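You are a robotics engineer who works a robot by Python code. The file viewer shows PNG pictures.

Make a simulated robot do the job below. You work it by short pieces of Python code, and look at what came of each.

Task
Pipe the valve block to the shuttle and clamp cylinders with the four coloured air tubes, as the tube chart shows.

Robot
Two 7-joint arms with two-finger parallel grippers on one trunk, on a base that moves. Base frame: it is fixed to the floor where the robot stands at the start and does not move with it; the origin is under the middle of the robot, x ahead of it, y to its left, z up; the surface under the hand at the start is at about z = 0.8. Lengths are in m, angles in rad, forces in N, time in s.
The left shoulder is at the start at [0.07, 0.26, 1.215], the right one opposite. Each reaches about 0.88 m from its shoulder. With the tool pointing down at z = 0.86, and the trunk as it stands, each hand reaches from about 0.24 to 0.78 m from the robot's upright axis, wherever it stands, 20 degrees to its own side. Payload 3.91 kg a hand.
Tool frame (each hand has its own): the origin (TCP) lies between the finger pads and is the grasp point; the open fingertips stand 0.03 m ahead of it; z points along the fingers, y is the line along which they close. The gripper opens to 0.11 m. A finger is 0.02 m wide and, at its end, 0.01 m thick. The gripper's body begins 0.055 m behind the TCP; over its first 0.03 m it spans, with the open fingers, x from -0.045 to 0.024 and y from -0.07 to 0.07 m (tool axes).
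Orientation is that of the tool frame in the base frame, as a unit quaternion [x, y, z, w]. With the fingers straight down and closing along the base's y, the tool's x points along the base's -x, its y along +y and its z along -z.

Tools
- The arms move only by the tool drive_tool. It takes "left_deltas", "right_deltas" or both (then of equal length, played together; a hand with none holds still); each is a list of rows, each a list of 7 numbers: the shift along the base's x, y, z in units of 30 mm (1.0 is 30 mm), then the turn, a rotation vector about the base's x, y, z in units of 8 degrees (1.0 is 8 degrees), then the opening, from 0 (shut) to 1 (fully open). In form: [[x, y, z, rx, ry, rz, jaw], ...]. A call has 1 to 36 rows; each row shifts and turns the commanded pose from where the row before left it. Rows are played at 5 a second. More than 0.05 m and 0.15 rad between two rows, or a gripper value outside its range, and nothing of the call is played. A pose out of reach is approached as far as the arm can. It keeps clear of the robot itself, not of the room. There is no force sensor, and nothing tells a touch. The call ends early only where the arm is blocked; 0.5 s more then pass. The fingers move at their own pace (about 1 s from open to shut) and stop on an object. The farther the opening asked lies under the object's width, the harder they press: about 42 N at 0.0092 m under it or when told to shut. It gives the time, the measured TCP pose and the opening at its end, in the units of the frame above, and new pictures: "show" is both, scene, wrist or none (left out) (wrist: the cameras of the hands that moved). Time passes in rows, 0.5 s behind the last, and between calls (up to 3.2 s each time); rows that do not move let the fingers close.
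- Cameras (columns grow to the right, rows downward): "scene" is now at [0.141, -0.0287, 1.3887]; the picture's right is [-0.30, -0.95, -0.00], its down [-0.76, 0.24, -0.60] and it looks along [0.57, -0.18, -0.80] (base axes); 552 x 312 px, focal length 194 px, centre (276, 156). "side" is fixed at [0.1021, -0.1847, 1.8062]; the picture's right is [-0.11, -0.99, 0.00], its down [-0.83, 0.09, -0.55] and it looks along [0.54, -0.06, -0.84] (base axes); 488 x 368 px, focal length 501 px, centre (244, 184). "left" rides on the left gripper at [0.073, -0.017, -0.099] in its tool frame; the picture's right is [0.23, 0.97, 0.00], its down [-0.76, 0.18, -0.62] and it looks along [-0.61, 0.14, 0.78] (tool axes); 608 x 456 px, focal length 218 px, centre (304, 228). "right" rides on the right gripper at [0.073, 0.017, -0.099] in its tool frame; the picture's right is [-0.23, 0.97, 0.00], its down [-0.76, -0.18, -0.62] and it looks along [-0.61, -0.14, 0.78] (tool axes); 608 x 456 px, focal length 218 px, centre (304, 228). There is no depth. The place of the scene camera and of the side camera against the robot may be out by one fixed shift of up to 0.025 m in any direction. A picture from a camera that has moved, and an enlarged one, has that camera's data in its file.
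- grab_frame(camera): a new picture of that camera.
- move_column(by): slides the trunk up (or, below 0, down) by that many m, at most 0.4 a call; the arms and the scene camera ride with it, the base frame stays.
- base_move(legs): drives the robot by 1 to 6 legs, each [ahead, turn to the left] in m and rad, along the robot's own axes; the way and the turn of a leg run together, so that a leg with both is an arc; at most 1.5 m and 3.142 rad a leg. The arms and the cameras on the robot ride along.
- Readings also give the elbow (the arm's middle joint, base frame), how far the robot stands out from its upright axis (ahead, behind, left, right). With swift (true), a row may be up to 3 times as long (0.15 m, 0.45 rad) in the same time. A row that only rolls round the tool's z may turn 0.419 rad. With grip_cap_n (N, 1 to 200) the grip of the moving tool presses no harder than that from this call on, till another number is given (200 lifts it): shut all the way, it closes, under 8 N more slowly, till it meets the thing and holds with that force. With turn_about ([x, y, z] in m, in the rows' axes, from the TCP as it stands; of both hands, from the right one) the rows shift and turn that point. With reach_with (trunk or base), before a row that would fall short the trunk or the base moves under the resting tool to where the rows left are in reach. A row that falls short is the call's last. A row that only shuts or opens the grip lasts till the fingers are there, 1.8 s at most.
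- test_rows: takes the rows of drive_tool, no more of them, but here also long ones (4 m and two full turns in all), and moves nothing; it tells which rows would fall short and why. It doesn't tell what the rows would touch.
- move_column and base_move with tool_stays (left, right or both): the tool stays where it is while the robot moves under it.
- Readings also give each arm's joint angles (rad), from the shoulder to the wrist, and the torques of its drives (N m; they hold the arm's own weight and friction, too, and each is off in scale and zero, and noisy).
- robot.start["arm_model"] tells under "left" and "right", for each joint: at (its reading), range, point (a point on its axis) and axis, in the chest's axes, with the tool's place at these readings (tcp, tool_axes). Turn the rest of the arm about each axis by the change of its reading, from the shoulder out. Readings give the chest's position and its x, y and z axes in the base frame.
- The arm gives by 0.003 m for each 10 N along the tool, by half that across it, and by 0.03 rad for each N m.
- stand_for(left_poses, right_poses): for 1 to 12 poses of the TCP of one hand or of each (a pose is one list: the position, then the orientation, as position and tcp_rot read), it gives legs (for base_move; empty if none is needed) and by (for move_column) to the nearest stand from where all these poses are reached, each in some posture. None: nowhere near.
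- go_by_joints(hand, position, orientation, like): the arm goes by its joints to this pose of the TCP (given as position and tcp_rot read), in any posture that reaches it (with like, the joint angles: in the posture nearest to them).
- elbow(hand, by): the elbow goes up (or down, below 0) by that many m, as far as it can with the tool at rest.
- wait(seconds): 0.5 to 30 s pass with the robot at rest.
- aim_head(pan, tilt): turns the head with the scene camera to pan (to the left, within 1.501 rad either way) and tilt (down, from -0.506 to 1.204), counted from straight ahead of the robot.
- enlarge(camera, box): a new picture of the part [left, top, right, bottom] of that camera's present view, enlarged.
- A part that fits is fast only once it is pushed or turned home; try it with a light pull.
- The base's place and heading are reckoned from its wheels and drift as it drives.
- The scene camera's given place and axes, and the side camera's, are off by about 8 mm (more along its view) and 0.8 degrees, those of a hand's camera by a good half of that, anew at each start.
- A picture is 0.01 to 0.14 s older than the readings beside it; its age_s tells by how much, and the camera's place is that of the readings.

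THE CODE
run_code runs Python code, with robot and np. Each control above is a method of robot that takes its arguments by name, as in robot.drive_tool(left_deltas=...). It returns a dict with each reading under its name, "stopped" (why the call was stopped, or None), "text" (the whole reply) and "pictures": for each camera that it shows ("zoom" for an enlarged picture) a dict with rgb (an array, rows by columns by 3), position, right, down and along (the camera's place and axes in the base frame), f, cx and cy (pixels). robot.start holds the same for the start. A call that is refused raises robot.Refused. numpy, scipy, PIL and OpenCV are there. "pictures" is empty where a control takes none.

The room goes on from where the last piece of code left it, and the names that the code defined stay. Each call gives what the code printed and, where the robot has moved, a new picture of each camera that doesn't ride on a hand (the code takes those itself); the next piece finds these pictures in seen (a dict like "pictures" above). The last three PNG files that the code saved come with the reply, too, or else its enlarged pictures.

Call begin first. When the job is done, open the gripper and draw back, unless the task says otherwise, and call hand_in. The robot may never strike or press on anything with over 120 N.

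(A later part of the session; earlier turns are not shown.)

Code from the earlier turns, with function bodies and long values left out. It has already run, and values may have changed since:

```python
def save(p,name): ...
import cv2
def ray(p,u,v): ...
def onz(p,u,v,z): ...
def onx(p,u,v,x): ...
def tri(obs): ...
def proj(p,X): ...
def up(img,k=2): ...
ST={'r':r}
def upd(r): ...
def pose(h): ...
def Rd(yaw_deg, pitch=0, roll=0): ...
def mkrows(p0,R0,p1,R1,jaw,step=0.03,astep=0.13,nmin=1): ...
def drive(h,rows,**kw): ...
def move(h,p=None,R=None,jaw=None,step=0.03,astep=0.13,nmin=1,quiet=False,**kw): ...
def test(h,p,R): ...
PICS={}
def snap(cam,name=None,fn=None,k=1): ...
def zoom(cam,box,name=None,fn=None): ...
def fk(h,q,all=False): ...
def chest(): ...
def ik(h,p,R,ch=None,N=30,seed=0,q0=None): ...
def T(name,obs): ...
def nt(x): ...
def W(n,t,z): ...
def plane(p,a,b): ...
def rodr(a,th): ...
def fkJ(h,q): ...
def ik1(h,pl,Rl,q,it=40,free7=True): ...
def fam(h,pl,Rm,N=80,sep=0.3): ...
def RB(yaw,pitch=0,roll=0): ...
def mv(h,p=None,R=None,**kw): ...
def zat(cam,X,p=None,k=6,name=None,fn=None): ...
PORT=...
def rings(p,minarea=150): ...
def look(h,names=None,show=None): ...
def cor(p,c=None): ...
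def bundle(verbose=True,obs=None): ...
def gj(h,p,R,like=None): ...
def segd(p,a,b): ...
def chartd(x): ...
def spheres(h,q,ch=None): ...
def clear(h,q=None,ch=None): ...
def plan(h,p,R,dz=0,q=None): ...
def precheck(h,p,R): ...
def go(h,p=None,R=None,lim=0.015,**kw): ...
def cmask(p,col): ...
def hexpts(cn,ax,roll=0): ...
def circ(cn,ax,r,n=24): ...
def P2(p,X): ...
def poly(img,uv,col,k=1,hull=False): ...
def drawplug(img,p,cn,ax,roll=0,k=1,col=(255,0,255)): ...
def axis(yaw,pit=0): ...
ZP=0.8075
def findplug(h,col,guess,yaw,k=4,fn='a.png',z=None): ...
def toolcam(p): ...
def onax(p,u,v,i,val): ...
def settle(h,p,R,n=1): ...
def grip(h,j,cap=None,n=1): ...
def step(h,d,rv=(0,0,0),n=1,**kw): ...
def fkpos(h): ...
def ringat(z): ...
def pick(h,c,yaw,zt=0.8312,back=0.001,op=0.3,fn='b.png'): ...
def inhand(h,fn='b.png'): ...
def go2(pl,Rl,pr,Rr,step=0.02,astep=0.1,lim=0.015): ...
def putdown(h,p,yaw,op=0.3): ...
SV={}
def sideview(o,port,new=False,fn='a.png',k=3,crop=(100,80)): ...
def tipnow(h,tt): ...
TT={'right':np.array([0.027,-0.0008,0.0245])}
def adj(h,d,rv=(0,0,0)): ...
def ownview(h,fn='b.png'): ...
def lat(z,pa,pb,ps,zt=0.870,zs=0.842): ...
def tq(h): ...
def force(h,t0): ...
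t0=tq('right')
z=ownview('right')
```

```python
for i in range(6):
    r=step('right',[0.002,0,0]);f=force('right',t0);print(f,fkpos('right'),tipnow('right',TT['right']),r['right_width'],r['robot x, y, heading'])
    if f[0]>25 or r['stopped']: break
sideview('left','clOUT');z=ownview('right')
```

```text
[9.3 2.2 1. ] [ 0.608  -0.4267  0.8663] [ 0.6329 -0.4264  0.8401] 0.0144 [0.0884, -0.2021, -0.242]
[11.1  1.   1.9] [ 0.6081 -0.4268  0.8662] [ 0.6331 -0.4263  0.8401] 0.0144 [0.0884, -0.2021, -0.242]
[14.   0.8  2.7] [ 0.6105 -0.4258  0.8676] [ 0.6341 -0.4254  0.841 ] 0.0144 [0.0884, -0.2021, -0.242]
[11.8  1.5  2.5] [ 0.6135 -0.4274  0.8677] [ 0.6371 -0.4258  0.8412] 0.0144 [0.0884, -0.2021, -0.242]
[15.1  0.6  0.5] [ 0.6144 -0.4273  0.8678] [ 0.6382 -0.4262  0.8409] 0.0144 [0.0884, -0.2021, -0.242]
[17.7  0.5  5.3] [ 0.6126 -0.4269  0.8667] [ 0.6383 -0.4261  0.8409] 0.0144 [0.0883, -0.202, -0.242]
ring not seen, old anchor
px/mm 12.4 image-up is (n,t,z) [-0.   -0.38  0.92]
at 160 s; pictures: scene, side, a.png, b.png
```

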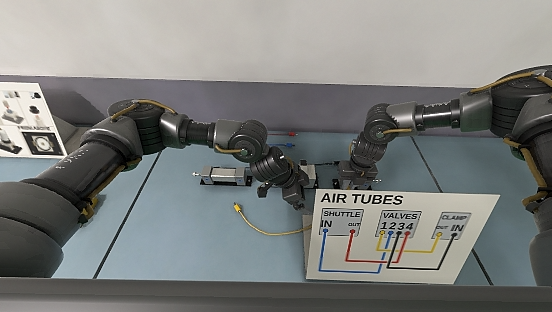

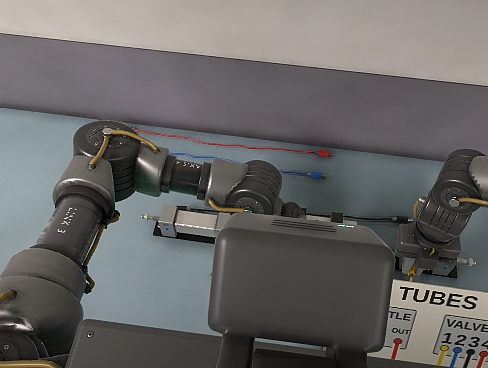

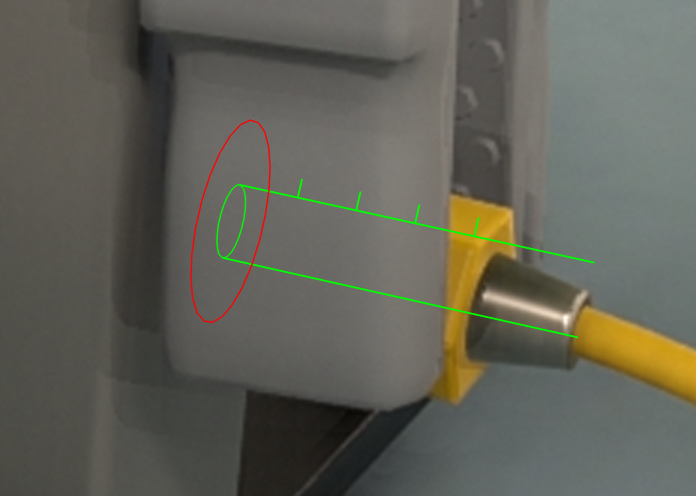

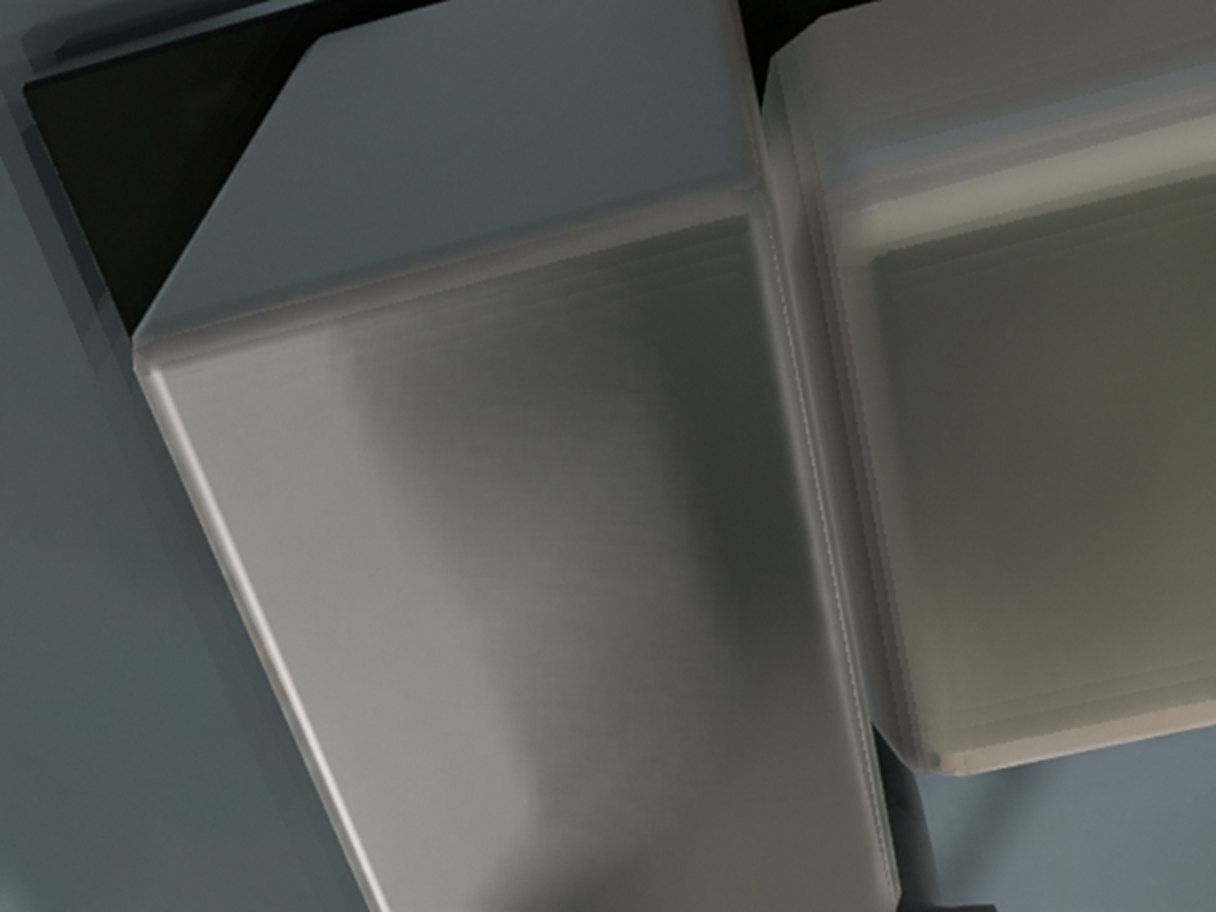

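```python
for d in(0.002,0.002,-0.005,-0.005,-0.004,-0.002,-0.002):
    r=step('right',[d,0,0]);f=force('right',t0);print(d,f,tipnow('right',TT['right']),np.round(np.degrees((pose('right')[1]*RB(180).inv()).as_rotvec()),1))
sideview('left','clOUT')
```

```text
0.002 [22.5  0.4  3.5] [ 0.6383 -0.426   0.8409] [1.1 3.9 0.1]
0.002 [25.1  1.1  4. ] [ 0.6384 -0.4261  0.8409] [1.1 4.1 0.1]
-0.005 [17.6  0.6  1.6] [ 0.6383 -0.4262  0.8408] [0.9 3.8 0. ]
-0.005 [10.8  3.5 -2.2] [ 0.6383 -0.4261  0.841 ] [ 0.8  3.2 -0.1]
-0.004 [ 4.9  4.2 -7.2] [ 0.6382 -0.4261  0.841 ] [ 0.5  2.7 -0.1]
-0.002 [-2.   3.5 -3.8] [ 0.6382 -0.4262  0.8411] [ 0.4  2.4 -0.2]
-0.002 [-5.9  3.9 -5.3] [ 0.6382 -0.4272  0.8415] [ 0.5  2.1 -0.3]
ring not seen, old anchor
px/mm 12.4 image-up is (n,t,z) [-0.   -0.38  0.92]
at 163 s; pictures: scene, side, a.png
```

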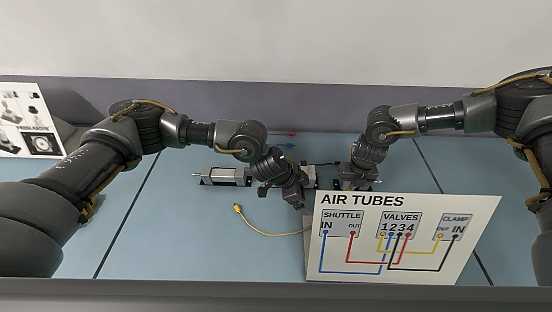

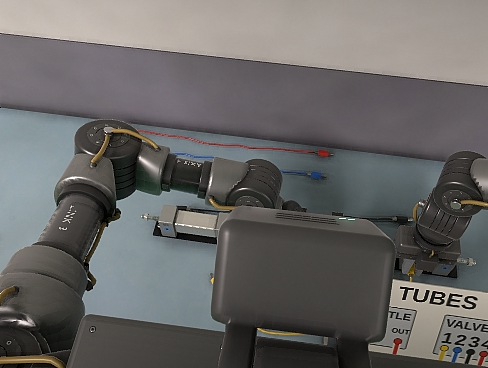

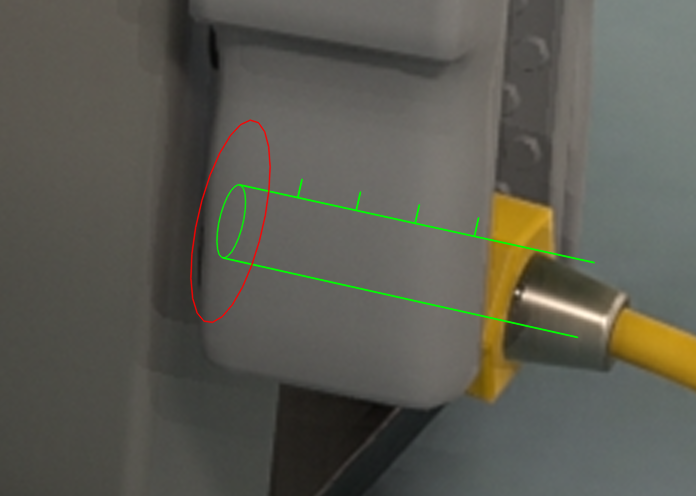

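```python
step('right',[0.0035,0,0]);grip('right',0.26,n=2)
step('right',[-0.002,0,0.05],n=3)
sideview('left','clOUT')
zoom('left',SV['box'],fn='b.png')
```

```text
right width 0.0284 [ 0.6116 -0.4276  0.8666]
ring not seen, old anchor
px/mm 12.4 image-up is (n,t,z) [-0.   -0.38  0.92]
at 167 s; pictures: scene, side, a.png, b.png
```

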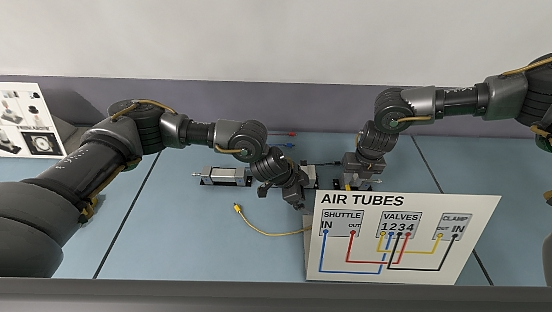

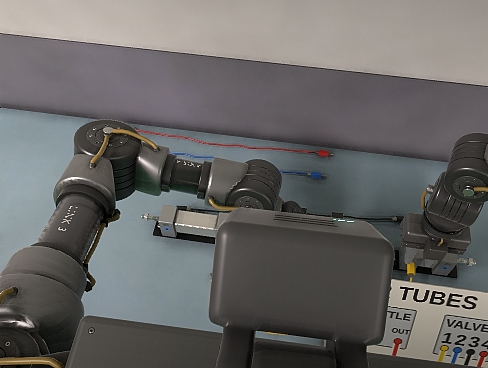

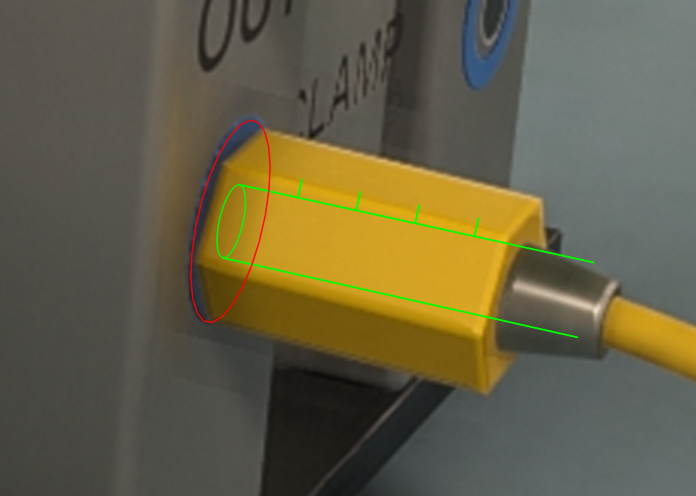

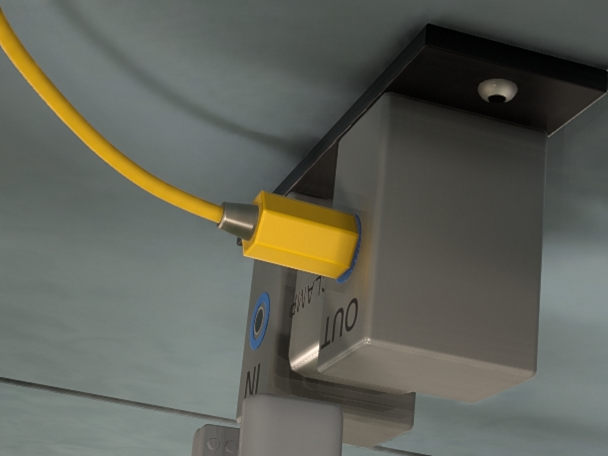

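```python
go('right',[0.60,-0.43,0.96],RB(180))
go('left',[0.545,-0.12,0.96],RB(270,10),jaw=0.45)
go('left',[0.53,-0.04,0.89],RB(255))
c_,y_=findplug('left','y',[0.53,-0.04],75)
```

```text
right nt [ 0.5984 -0.4319  0.9583] err [-1.6 -1.9 -1.7] rerr [ 0.11 -0.02 -0.2 ] w 0.0284 q [ 1.75  0.66 -2.1   2.04 -1.13 -0.05 -0.22]
left nt [ 0.5416 -0.1215  0.9616] err [-3.4 -1.5  1.6] rerr [ 0.02 -0.02  0.11] w 0.0499 q [ 1.55  0.21 -1.77  2.03 -1.22 -0.14  1.77]
left nt [ 0.5315 -0.0395  0.8896] err [ 1.5  0.5 -0.4] rerr [-0.2  -0.11 -0.21] w 0.0499 q [ 1.46  0.28 -1.95  2.01 -1.24 -0.28  1.42]
y plug [ 0.5318 -0.0347  0.8075] yaw 38.0 res px 0.83
at 170 s; pictures: scene, side, a.png
```

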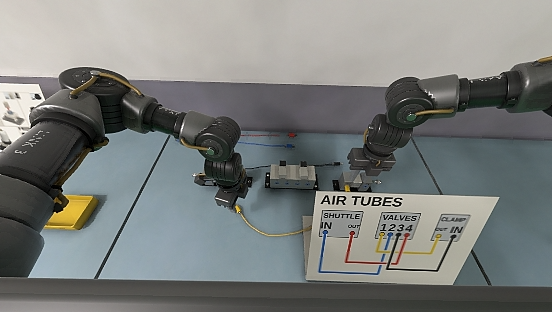

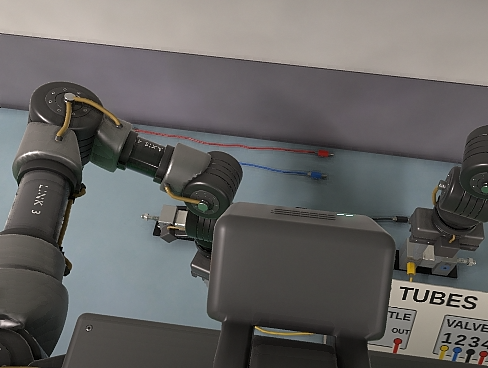

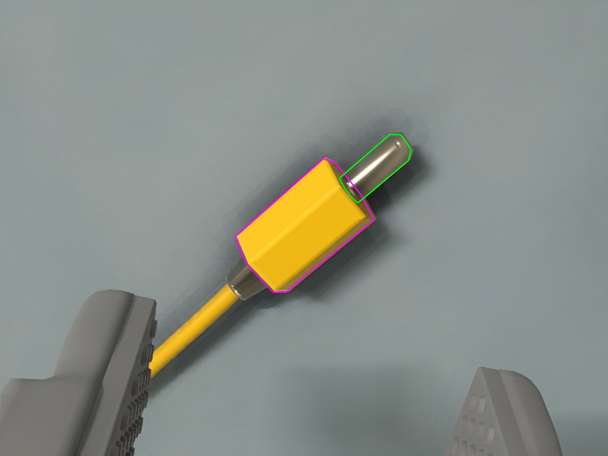

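```python
go('left',[c_[0],c_[1],0.885],RB(y_+180))
c_,y_=findplug('left','y',c_,y_)
pick('left',c_,y_,fn='c.png')
TT['left']=np.array([0.027,0,0.0237]);TT['right']=np.array([0.027,0,0.0237])
def front(h,port,gap):
    x=nt(PORT[port]);return [x[0]-gap-TT[h][0],x[1],x[2]+TT[h][2]]
go('left',[c_[0],c_[1],0.866],None)
go('left',front('left','p1',0.025),RB(180),step=0.015)
go('right',[0.595,-0.40,0.96],RB(90),jaw=0.7)
go('right',[0.575,-0.30,0.94],RB(85,20));print(clear('right'))
sideview('right','p1',True);z=ownview('left')
```

```text
left nt [ 0.5324 -0.0348  0.8861] err [ 0.6 -0.1  1.1] rerr [ 0.29 -0.29  0.04] w 0.0499 q [ 1.48  0.27 -2.    2.01 -1.19 -0.27  0.78]
y plug [ 0.5309 -0.0342  0.8075] yaw 38.3 res px 1.3
left nt [ 0.5317 -0.0341  0.8557] err [1.6 0.8 0.7] rerr [-0.16  0.2  -0.17] w 0.033 q [ 1.42  0.28 -2.02  1.95 -1.15 -0.31  0.7 ]
left nt [ 0.5281 -0.0364  0.8304] err [-2.  -1.5 -0.8] rerr [-0.16  0.2   0.42] w 0.033 q [ 1.36  0.27 -2.04  1.9  -1.12 -0.35  0.67]
left width 0.0145 [ 0.5283 -0.0368  0.8303]
left nt [ 0.5317 -0.0335  0.8658] err [ 0.7  0.8 -0.2]  w 0.0145 q [ 1.45  0.28 -2.02  1.98 -1.17 -0.29  0.75]
left nt [ 0.5716 -0.1706  0.866 ] err [-0.4 -0.4  0.3] rerr [-0.16 -0.33 -0.2 ] w 0.0145 q [ 1.48 -0.09 -2.03  1.59 -1.12 -0.1   0.08]
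right nt [ 0.5965 -0.3988  0.9607] err [1.5 1.2 0.7] rerr [-0.16  0.02  0.18] w 0.0772 q [ 1.7   0.61 -1.98  2.04 -1.22 -0.06  1.43]
    chart 0.047 body wall 0.277 body
right nt [ 0.576  -0.2988  0.9404] err [1.  1.2 0.4] rerr [ 0.01  0.37 -0.16] w 0.0772 q [ 1.52  0.61 -1.87  2.08 -0.95 -0.18  1.5 ]
    chart 0.038 body wall 0.298 body
chart 0.038 body wall 0.298 body
ring anchored, shift px [-0.3 -3.2]
px/mm 13.7 image-up is (n,t,z) [-0.    0.58  0.82]
at 183 s; pictures: scene, side, c.png, a.png, b.png
```

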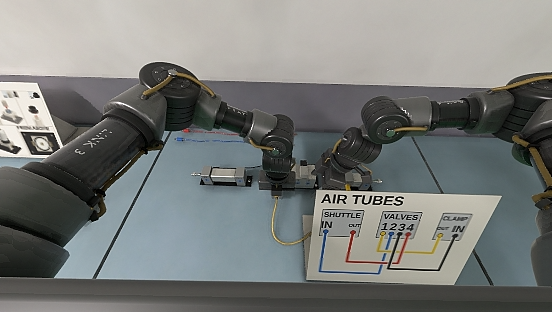

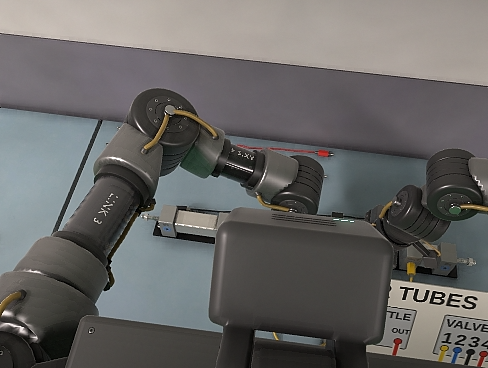

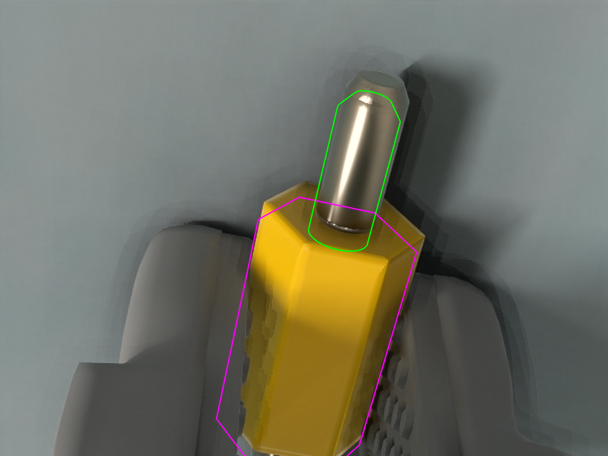

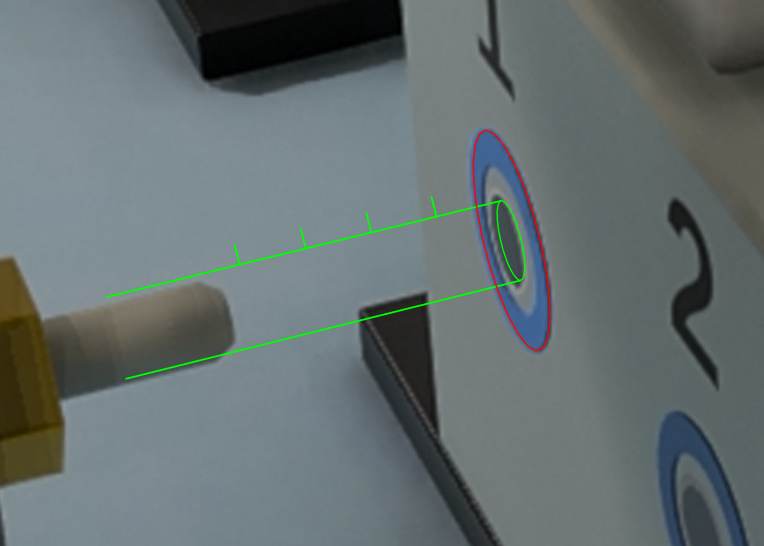

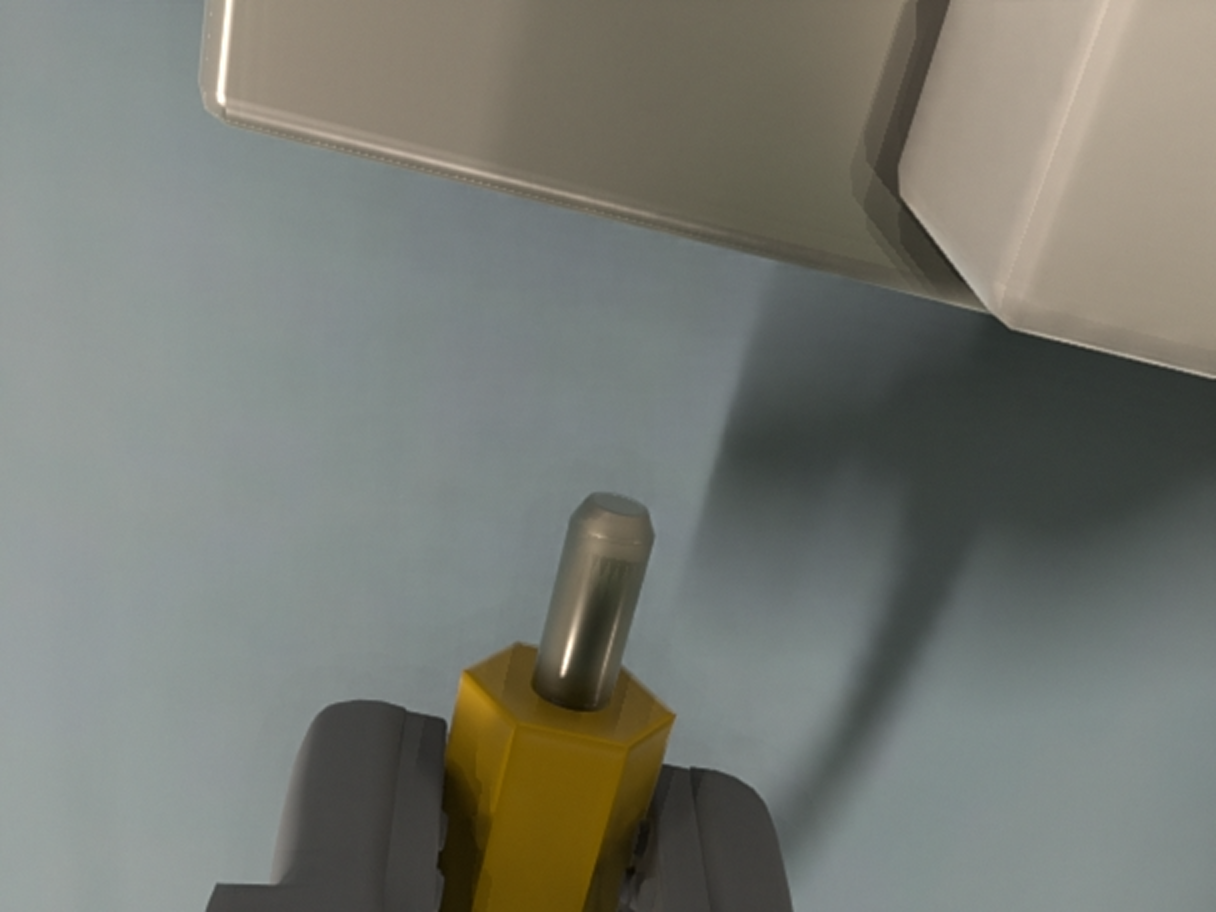

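```python
TT['left']=np.array([0.0295,0,0.0232])
a=nt(onz(z,203/2,118/2,0.871));s=nt(onz(z,613/2,505/2,0.842));so=nt(onz(z,1003/2,322/2,0.892))
print(a,s,so,'corner-stem',a[1]-s[1],'stem-solenoid edge',s[1]-so[1]);print(tipnow('left',TT['left']),nt(PORT['p1']))
adj('left',[18,0,0.3])
sideview('right','p1');z=ownview('left')
```

```text
[ 0.6226 -0.1456  0.871 ] [ 0.5996 -0.1717  0.842 ] [ 0.6265 -0.1779  0.892 ] corner-stem 0.026064590256143466 stem-solenoid edge 0.006213904008208704
[ 0.601  -0.1703  0.8433] [ 0.624  -0.1702  0.842 ]
tip [ 0.6187 -0.1706  0.843 ] w 0.0145
ring not seen, old anchor
px/mm 13.7 image-up is (n,t,z) [-0.    0.58  0.82]
at 183 s; pictures: scene, side, a.png, b.png
```

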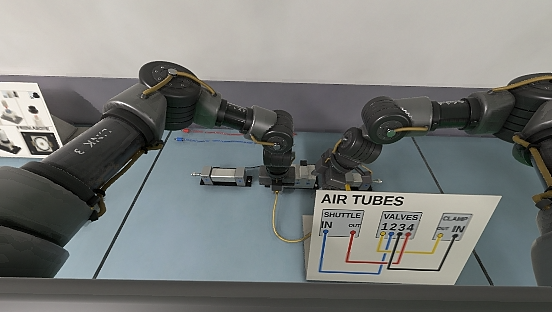

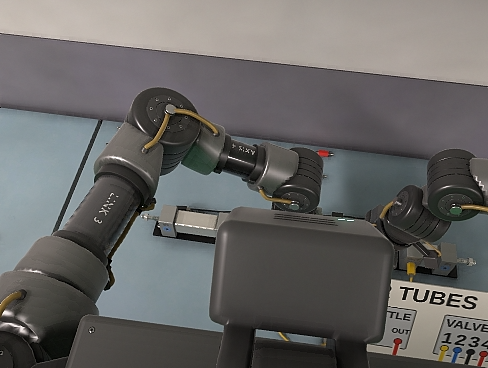

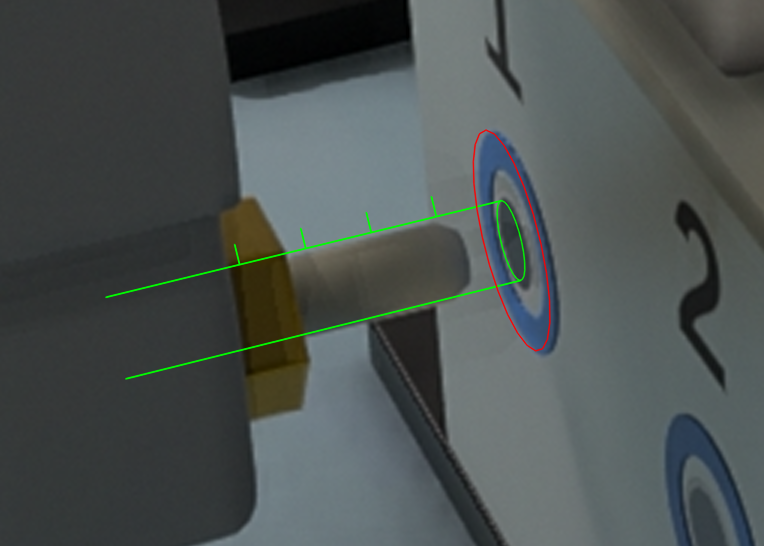

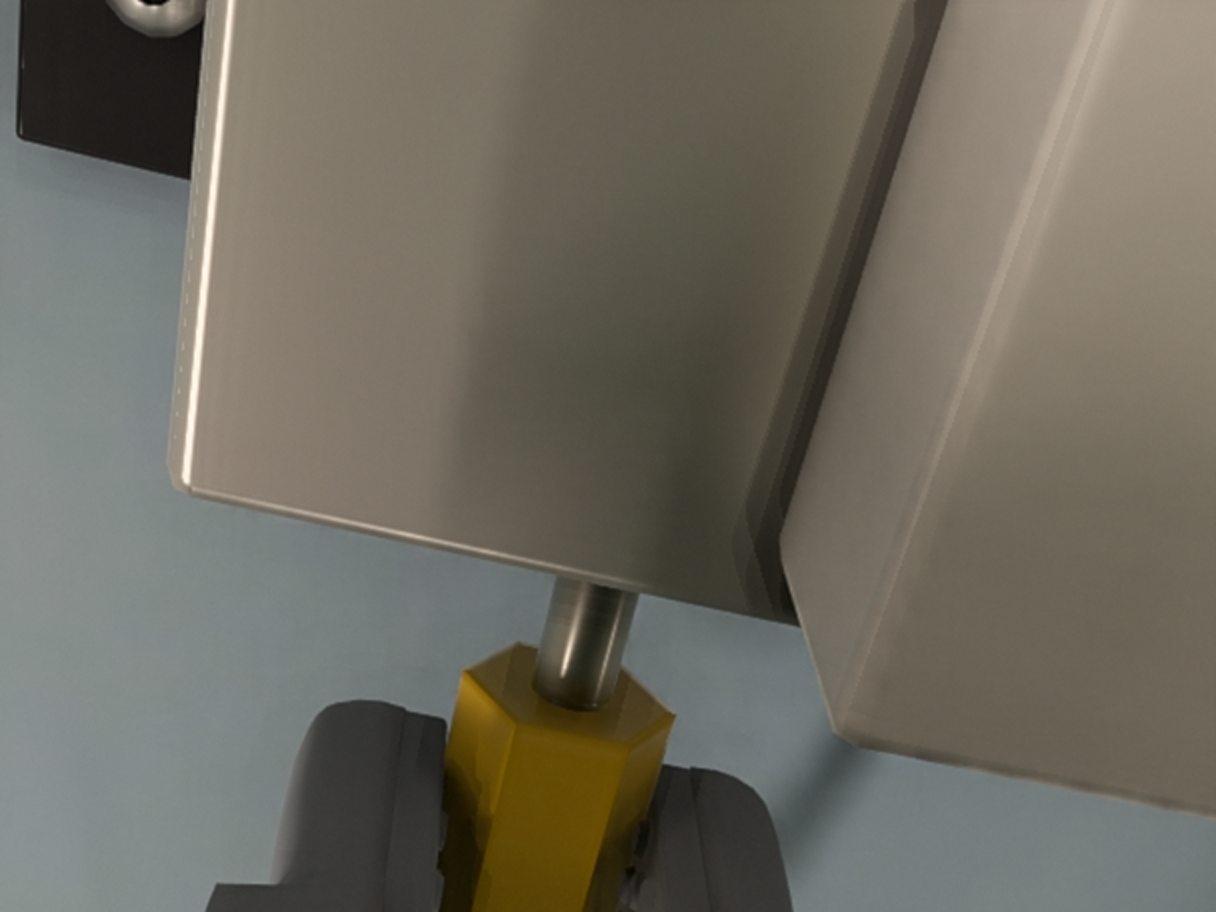

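```python
def push(h,port,fmax=24,tot=0.036):
    t0=tq(h);p0=tipnow(h,TT[h]);cmd=0;face=nt(PORT[port])[0];log=[]
    while cmd<tot-1e-6:
        d=0.003;r=step(h,[d,0,0]);cmd+=d;f=force(h,t0);tp=tipnow(h,TT[h]);dep=(tp[0]-face)*1000;lag=(p0[0]+cmd-tp[0])*1000
        print('cmd %.0f depth %.1f lag %.1f dt %.1f dz %.1f'%(cmd*1000,dep,lag,(tp[1]-p0[1])*1000,(tp[2]-p0[2])*1000),f,r[h+'_width'])
        if r['stopped'] or f[0]>fmax or lag>14 or (dep<2 and lag>4.5): break
    ST['lag']=lag/1000;ST['t0']=t0;return dep
def tug(h,port,pull=0.005):
    face=nt(PORT[port])[0]
    for d in(-ST['lag'],-pull,pull):
        step(h,[d,0,0],n=2);print('tug %.1f depth %.1f'%(d*1000,(tipnow(h,TT[h])[0]-face)*1000),force(h,ST['t0']))
dep=push('left','p1')
if dep>10: tug('left','p1')
sideview('right','p1')
```

```text
cmd 3 depth -1.6 lag -0.7 dt -0.1 dz 0.2 [-0.1  0.7  3. ] 0.0145
cmd 6 depth 0.2 lag 0.6 dt 0.4 dz -1.1 [ 2.1 -0.9  1.9] 0.0145
cmd 9 depth 4.6 lag -0.9 dt 0.8 dz -0.3 [ 4.3 -1.7  5.9] 0.0145
cmd 12 depth 6.5 lag 0.3 dt 0.7 dz -0.3 [ 4.1 -1.9  6.6] 0.0145
cmd 15 depth 7.6 lag 2.1 dt 1.8 dz -0.8 [10.6 -3.   3.4] 0.0145
cmd 18 depth 8.8 lag 3.9 dt 2.3 dz -0.1 [14.2 -3.8  3.5] 0.0145
cmd 21 depth 10.7 lag 5.1 dt 0.6 dz -0.1 [13.1 -1.7  4.7] 0.0145
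cmd 24 depth 12.7 lag 6.1 dt 2.4 dz -1.8 [19.1 -5.9  3.5] 0.0145
cmd 27 depth 12.8 lag 9.0 dt 2.3 dz -1.8 [26.6 -4.3  4.1] 0.0145
tug -9.0 depth 12.7 [ 3.5 -1.1  5.5]
tug -5.0 depth 12.7 [-12.4  -0.7   6.1]
tug 5.0 depth 12.7 [-0.1 -3.3  4.5]
ring not seen, old anchor
px/mm 13.7 image-up is (n,t,z) [-0.    0.58  0.82]
at 190 s; pictures: scene, side, a.png
```

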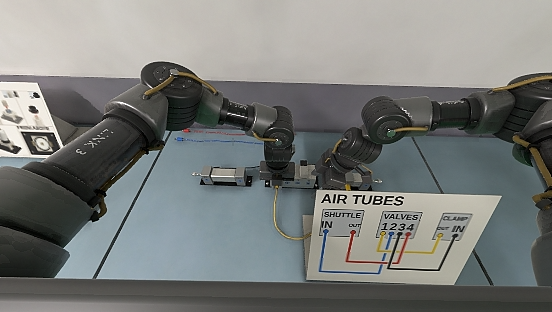

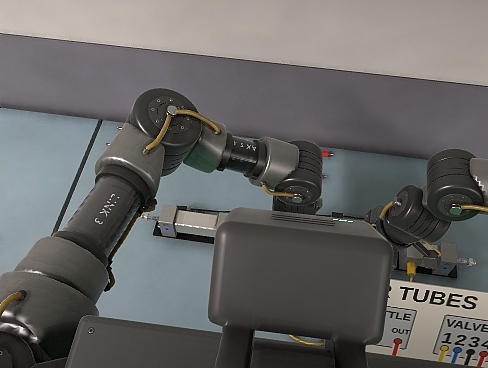

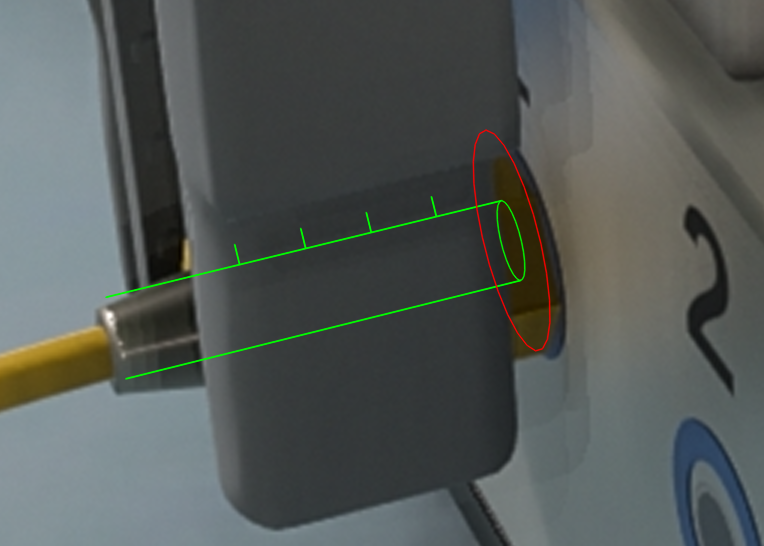

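```python
def release(h):
    grip(h,0.24,n=2);step(h,[-0.001,0,0.075],n=4)
release('left');zoom('right',SV['box'],fn='c.png')
go('left',[0.60,-0.10,0.97],RB(200))
go('left',[0.69,0.08,0.95],RB(270),jaw=0.45)
go('right',[0.62,-0.36,0.97],RB(90),jaw=0.45)
go('right',[0.745,-0.41,0.92],RB(90))
snap('left',fn='a.png',k=2);snap('right',fn='b.png',k=2)
```

```text
left width 0.0262 [ 0.6079 -0.1708  0.8659]
left nt [ 0.602  -0.0992  0.972 ] err [2.  0.8 2. ] rerr [-0.23 -0.01 -0.21] w 0.0262 q [ 1.7   0.12 -1.94  1.8  -1.19  0.05  0.41]
left nt [0.686  0.0787 0.948 ] err [-4.  -1.3 -2. ] rerr [-0.07  0.09 -0.17] w 0.0493 q [ 1.63  0.48 -1.95  1.57 -1.22  0.05  1.06]
right nt [ 0.6194 -0.3605  0.9707] err [-0.6 -0.5  0.7] rerr [-0.14  0.18  0.25] w 0.049 q [ 1.69  0.49 -1.97  1.93 -1.22 -0.02  1.44]
    chart 0.067 body wall 0.255 body
right nt [ 0.7431 -0.4104  0.9193] err [-1.9 -0.4 -0.7] rerr [ 0.46 -0.22  0.09] w 0.049 q [ 1.57  0.41 -2.05  1.28 -1.1   0.13  0.92]
at 199 s; pictures: scene, side, c.png, a.png, b.png
```

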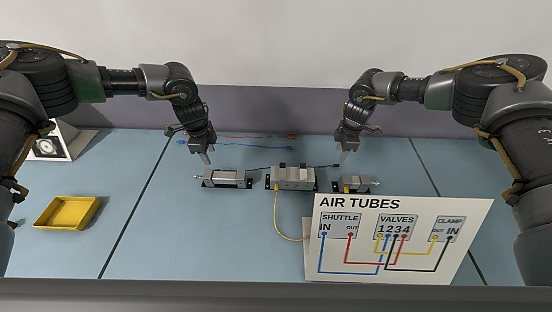

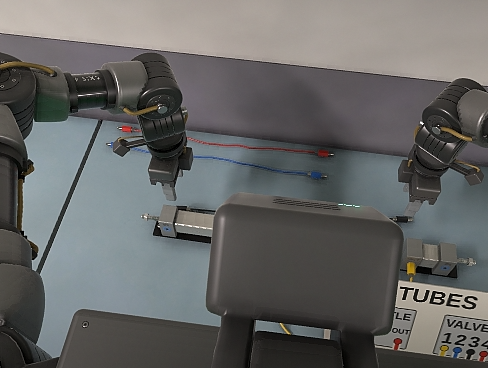

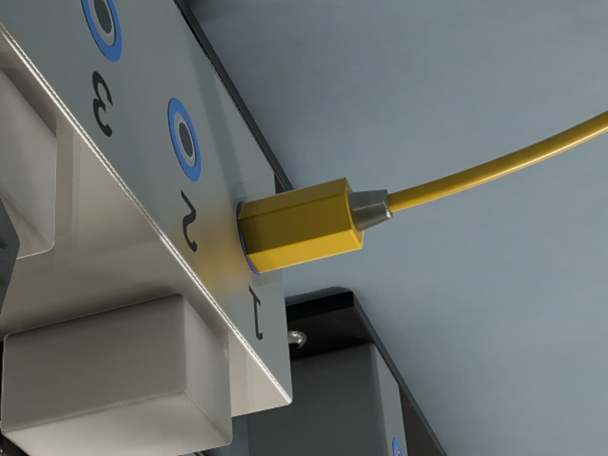

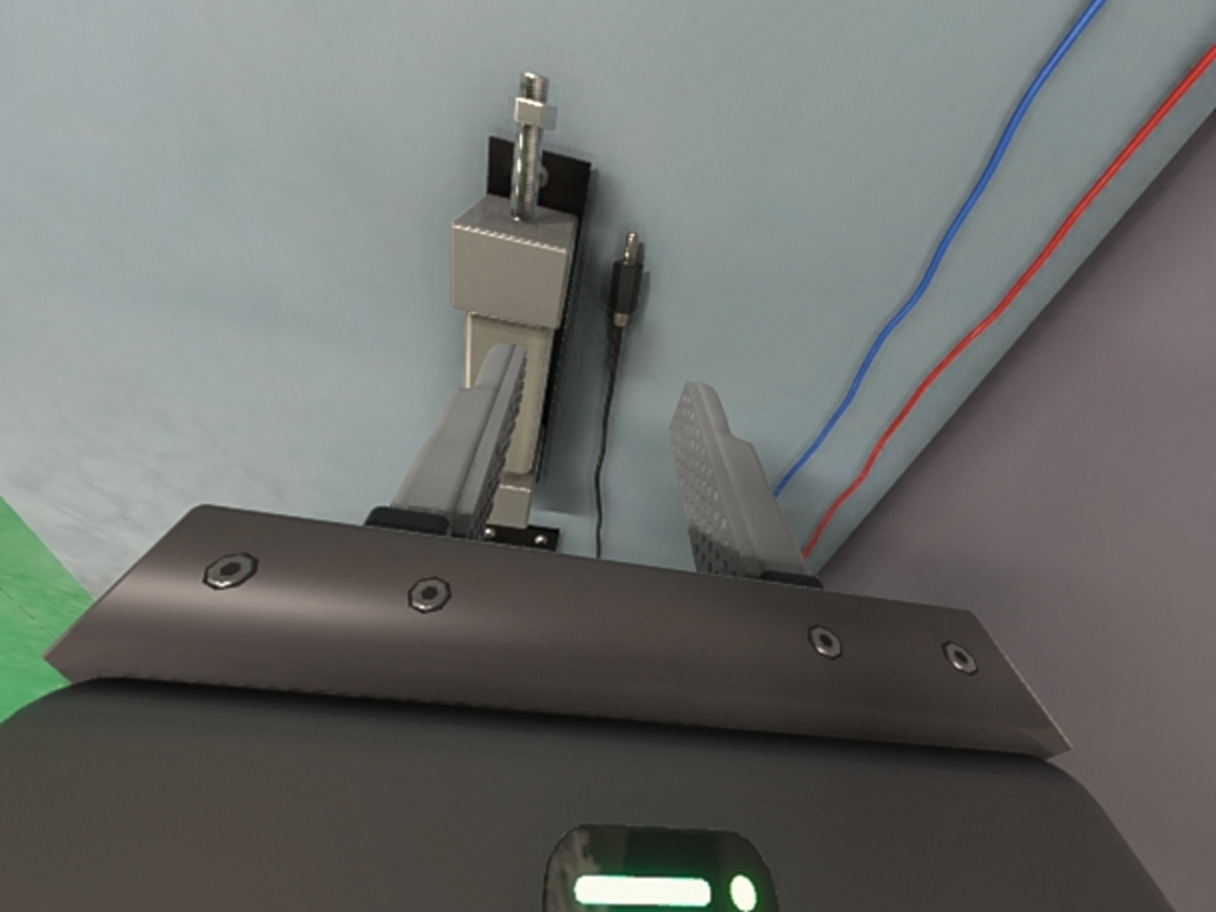

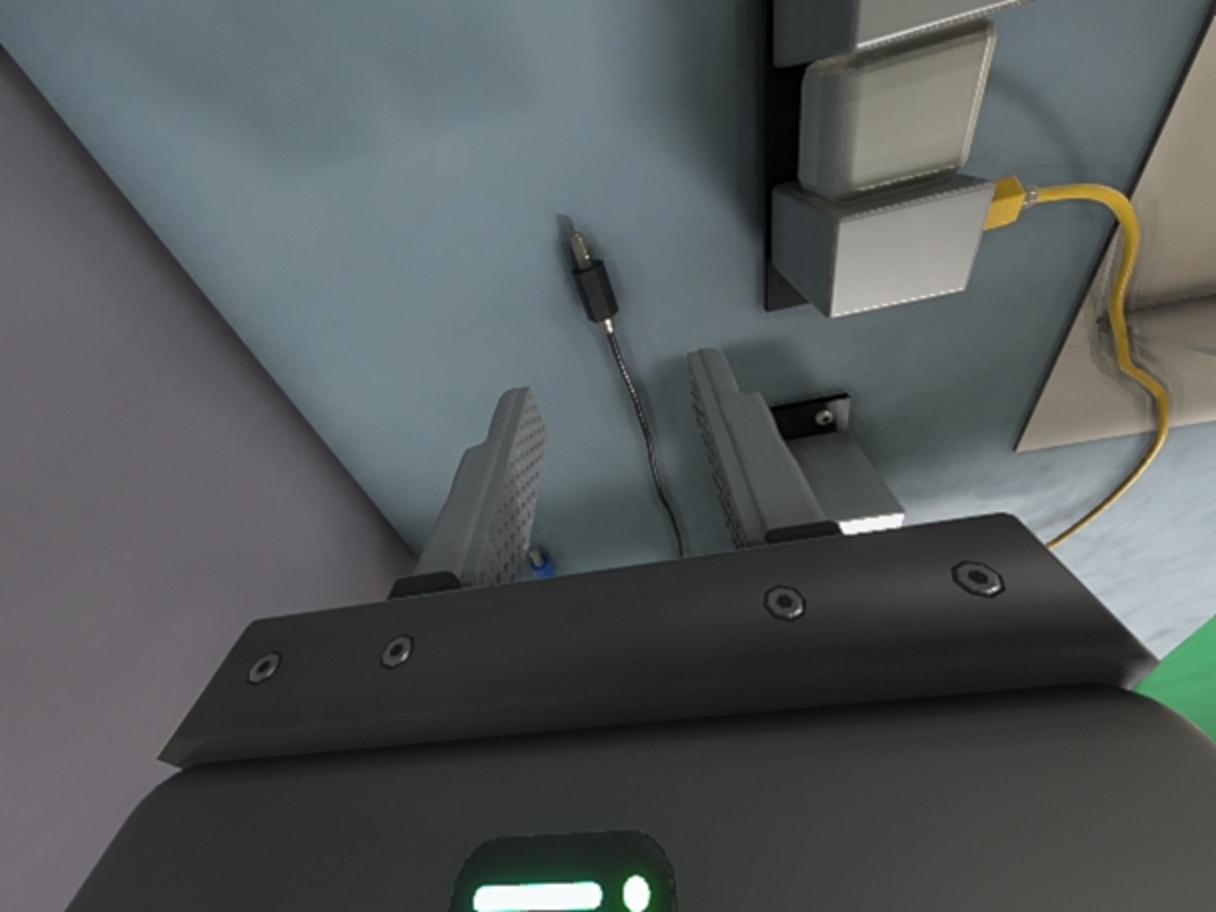

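```python
g=nt(onz(cor(snap('right')),297,145,ZP));print(g)
go('right',[g[0],g[1],0.89],RB(95))
c_,y_=findplug('right','k',g,-85)
```

```text
[ 0.7512 -0.4184  0.8075]
right nt [ 0.7529 -0.4179  0.8889] err [ 1.7  0.5 -1.1] rerr [-0.23  0.1   0.06] w 0.049 q [ 1.52  0.38 -2.09  1.17 -1.05  0.15  0.79]
k plug [ 0.7521 -0.4233  0.8075] yaw -76.1 res px 7.29
at 200 s; pictures: scene, side, a.png
```

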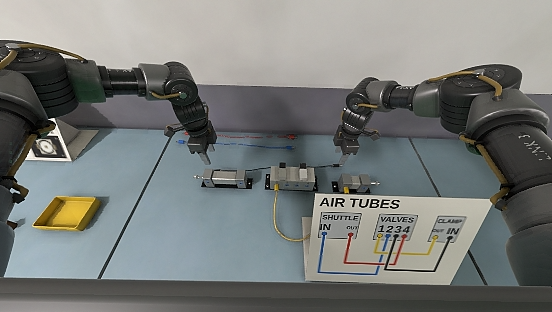

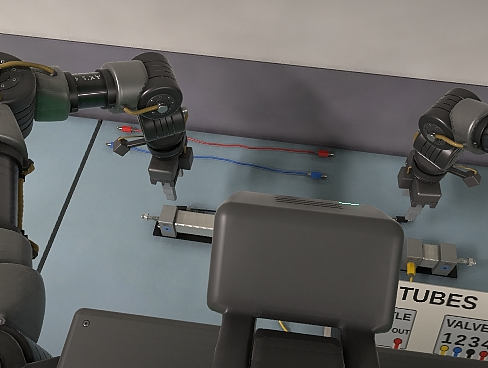

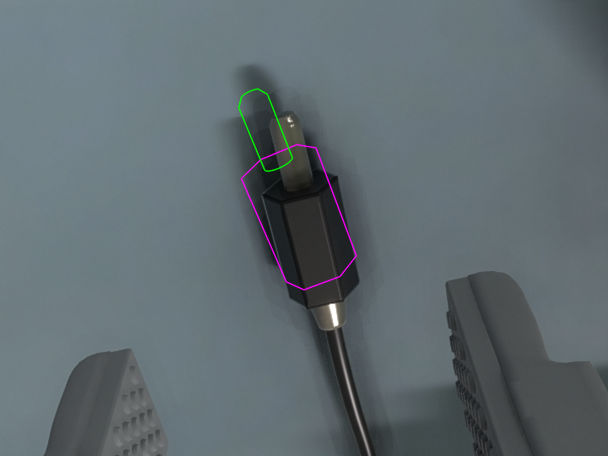

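```python
def plugzoom(h,guess,fn='a.png'):
    p=cor(snap(h));z=cor(zat(h,W(guess[0],guess[1],ZP),p,4,fn=fn));PICS['pz']=z;return z
def manual(z,tip,boot,fn='a.png'):
    a=onz(z,*tip,ZP);b=onz(z,*boot,ZP);ax=(a-b)/np.linalg.norm(a-b);cn=(a+b)/2-ax*0.0025
    d=nt(ax);yaw=np.degrees(np.arctan2(d[1],d[0]));img=z['rgb'].copy();drawplug(img,z,cn,ax);save(img,fn)
    print('len',np.linalg.norm(a-b),nt(cn),yaw);return nt(cn),yaw
import inspect
# same box as the picture above
p=snap('right');pc=cor(p);m=cv2.morphologyEx(cmask(p,'k'),cv2.MORPH_OPEN,np.ones((5,5),np.uint8))
z=plugzoom('right',g)
```

```text
at 200 s; pictures: a.png
```

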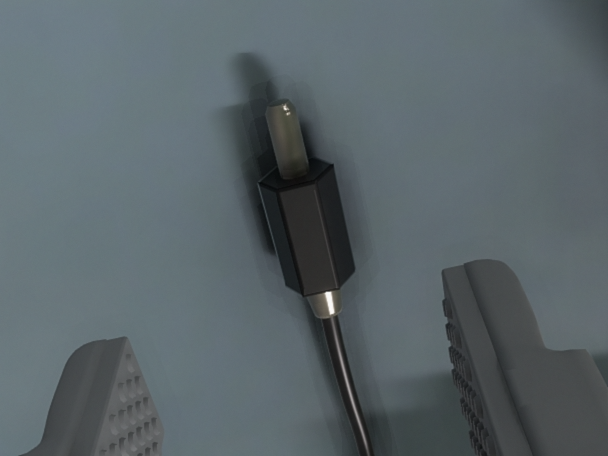

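```python
c_,y_=manual(z,(280,104),(327,313),fn='c.png')
pick('right',c_,y_,fn='b.png')
go('right',[c_[0],c_[1],0.85],None)
go('right',[0.785,-0.585,0.85],RB(100),step=0.015)
go('left',[0.72,-0.075,0.95],RB(270))
snap('left',fn='a.png',k=2)
```

```text
len 0.04575758154285797 [ 0.7503 -0.4183  0.8075] -84.93472721536135
right nt [ 0.7506 -0.4177  0.8539] err [ 0.3 -0.4 -1.1] rerr [-0.15  0.18 -0.  ] w 0.033 q [ 1.45  0.35 -2.1   1.1  -1.    0.14  0.76]
right nt [ 0.7503 -0.418   0.8326] err [ 0.1 -0.6  1.4] rerr [ 0.4  -0.12 -0.  ] w 0.033 q [ 1.4   0.33 -2.11  1.04 -0.97  0.15  0.74]
right width 0.014 [ 0.7499 -0.4177  0.8329]
right nt [ 0.7508 -0.4193  0.8507] err [ 0.5 -1.   0.7]  w 0.014 q [ 1.44  0.35 -2.1   1.08 -1.    0.14  0.74]
right nt [ 0.7837 -0.5841  0.8492] err [-1.3  0.9 -0.8] rerr [-0.11 -0.56 -0.15] w 0.014 q [ 1.43  0.46 -2.25  0.71 -0.93  0.43  0.3 ]
left nt [ 0.7217 -0.0731  0.9493] err [ 1.7  1.9 -0.7] rerr [-0.05  0.25  0.09] w 0.0493 q [ 1.57  0.07 -1.92  1.19 -1.25  0.13  1.11]
at 208 s; pictures: scene, side, c.png, b.png, a.png
```

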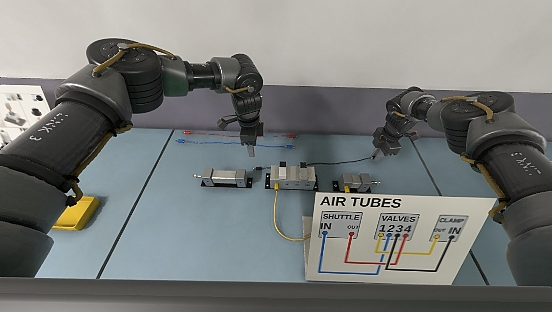

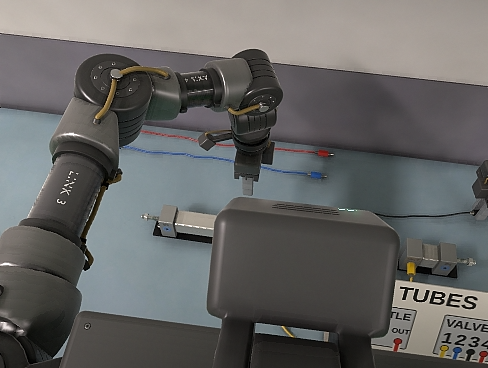

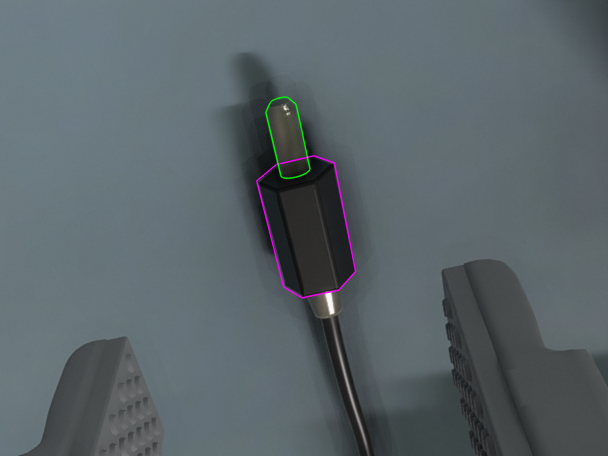

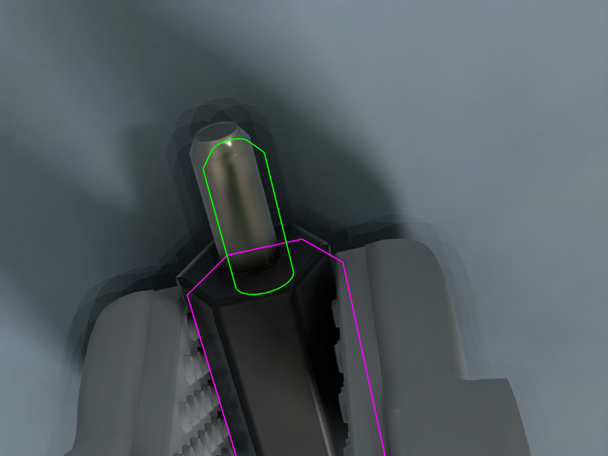

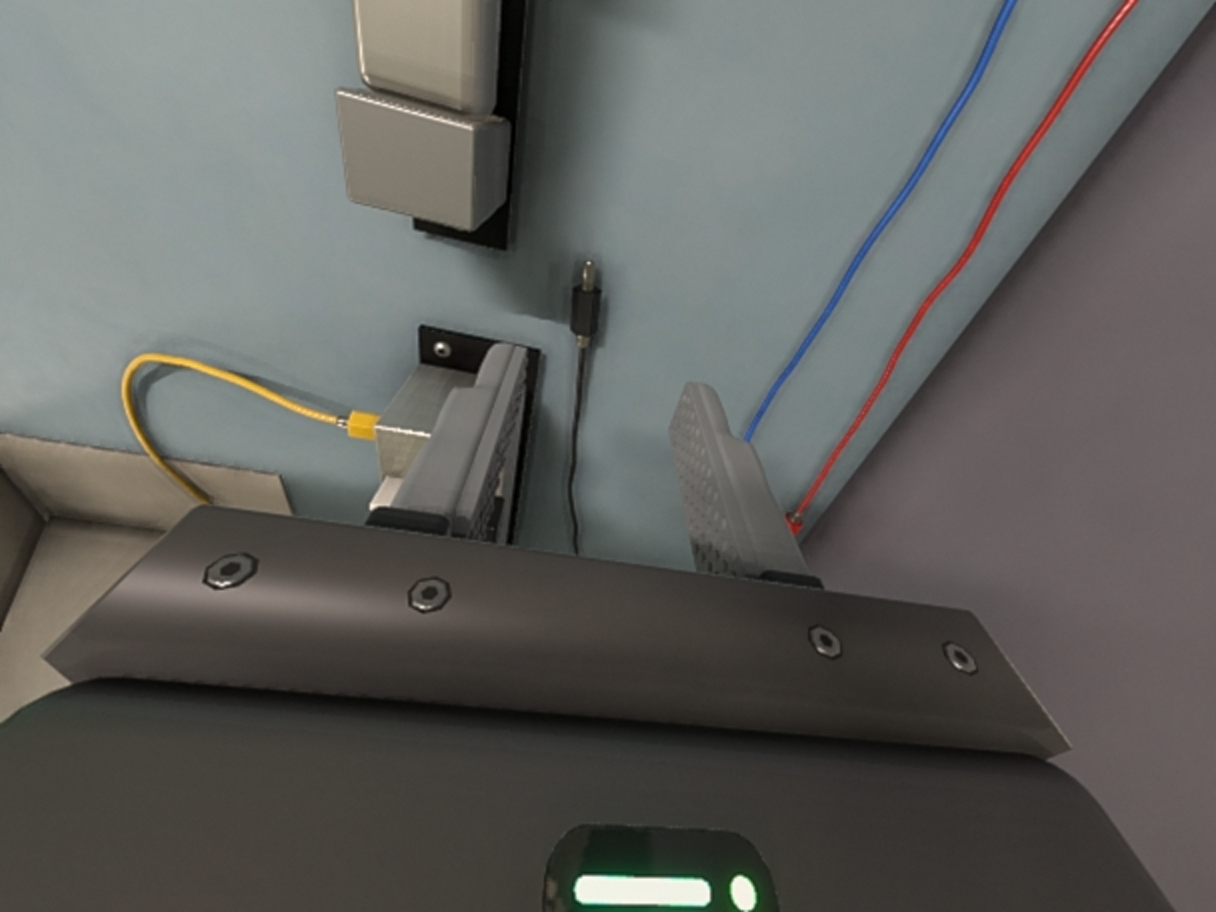

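```python
pc=cor(snap('left'));g=nt(onz(pc,293,156,ZP));print(g,'valve plate corner',nt(onz(pc,271,175,0.803)),'shuttle plate',nt(onz(pc,254,124,0.803)))
go('left',[g[0],g[1],0.905],RB(275))
z=plugzoom('left',g)
```

```text
[ 0.7154 -0.0907  0.8075] valve plate corner [ 0.6946 -0.1205  0.803 ] shuttle plate [ 0.6704 -0.0688  0.803 ]
left nt [ 0.7162 -0.0913  0.9058] err [ 0.8 -0.6  0.8] rerr [-0.01 -0.16  0.22] w 0.0493 q [ 1.52  0.02 -1.97  1.15 -1.18  0.11  1.23]
at 209 s; pictures: scene, side, a.png
```

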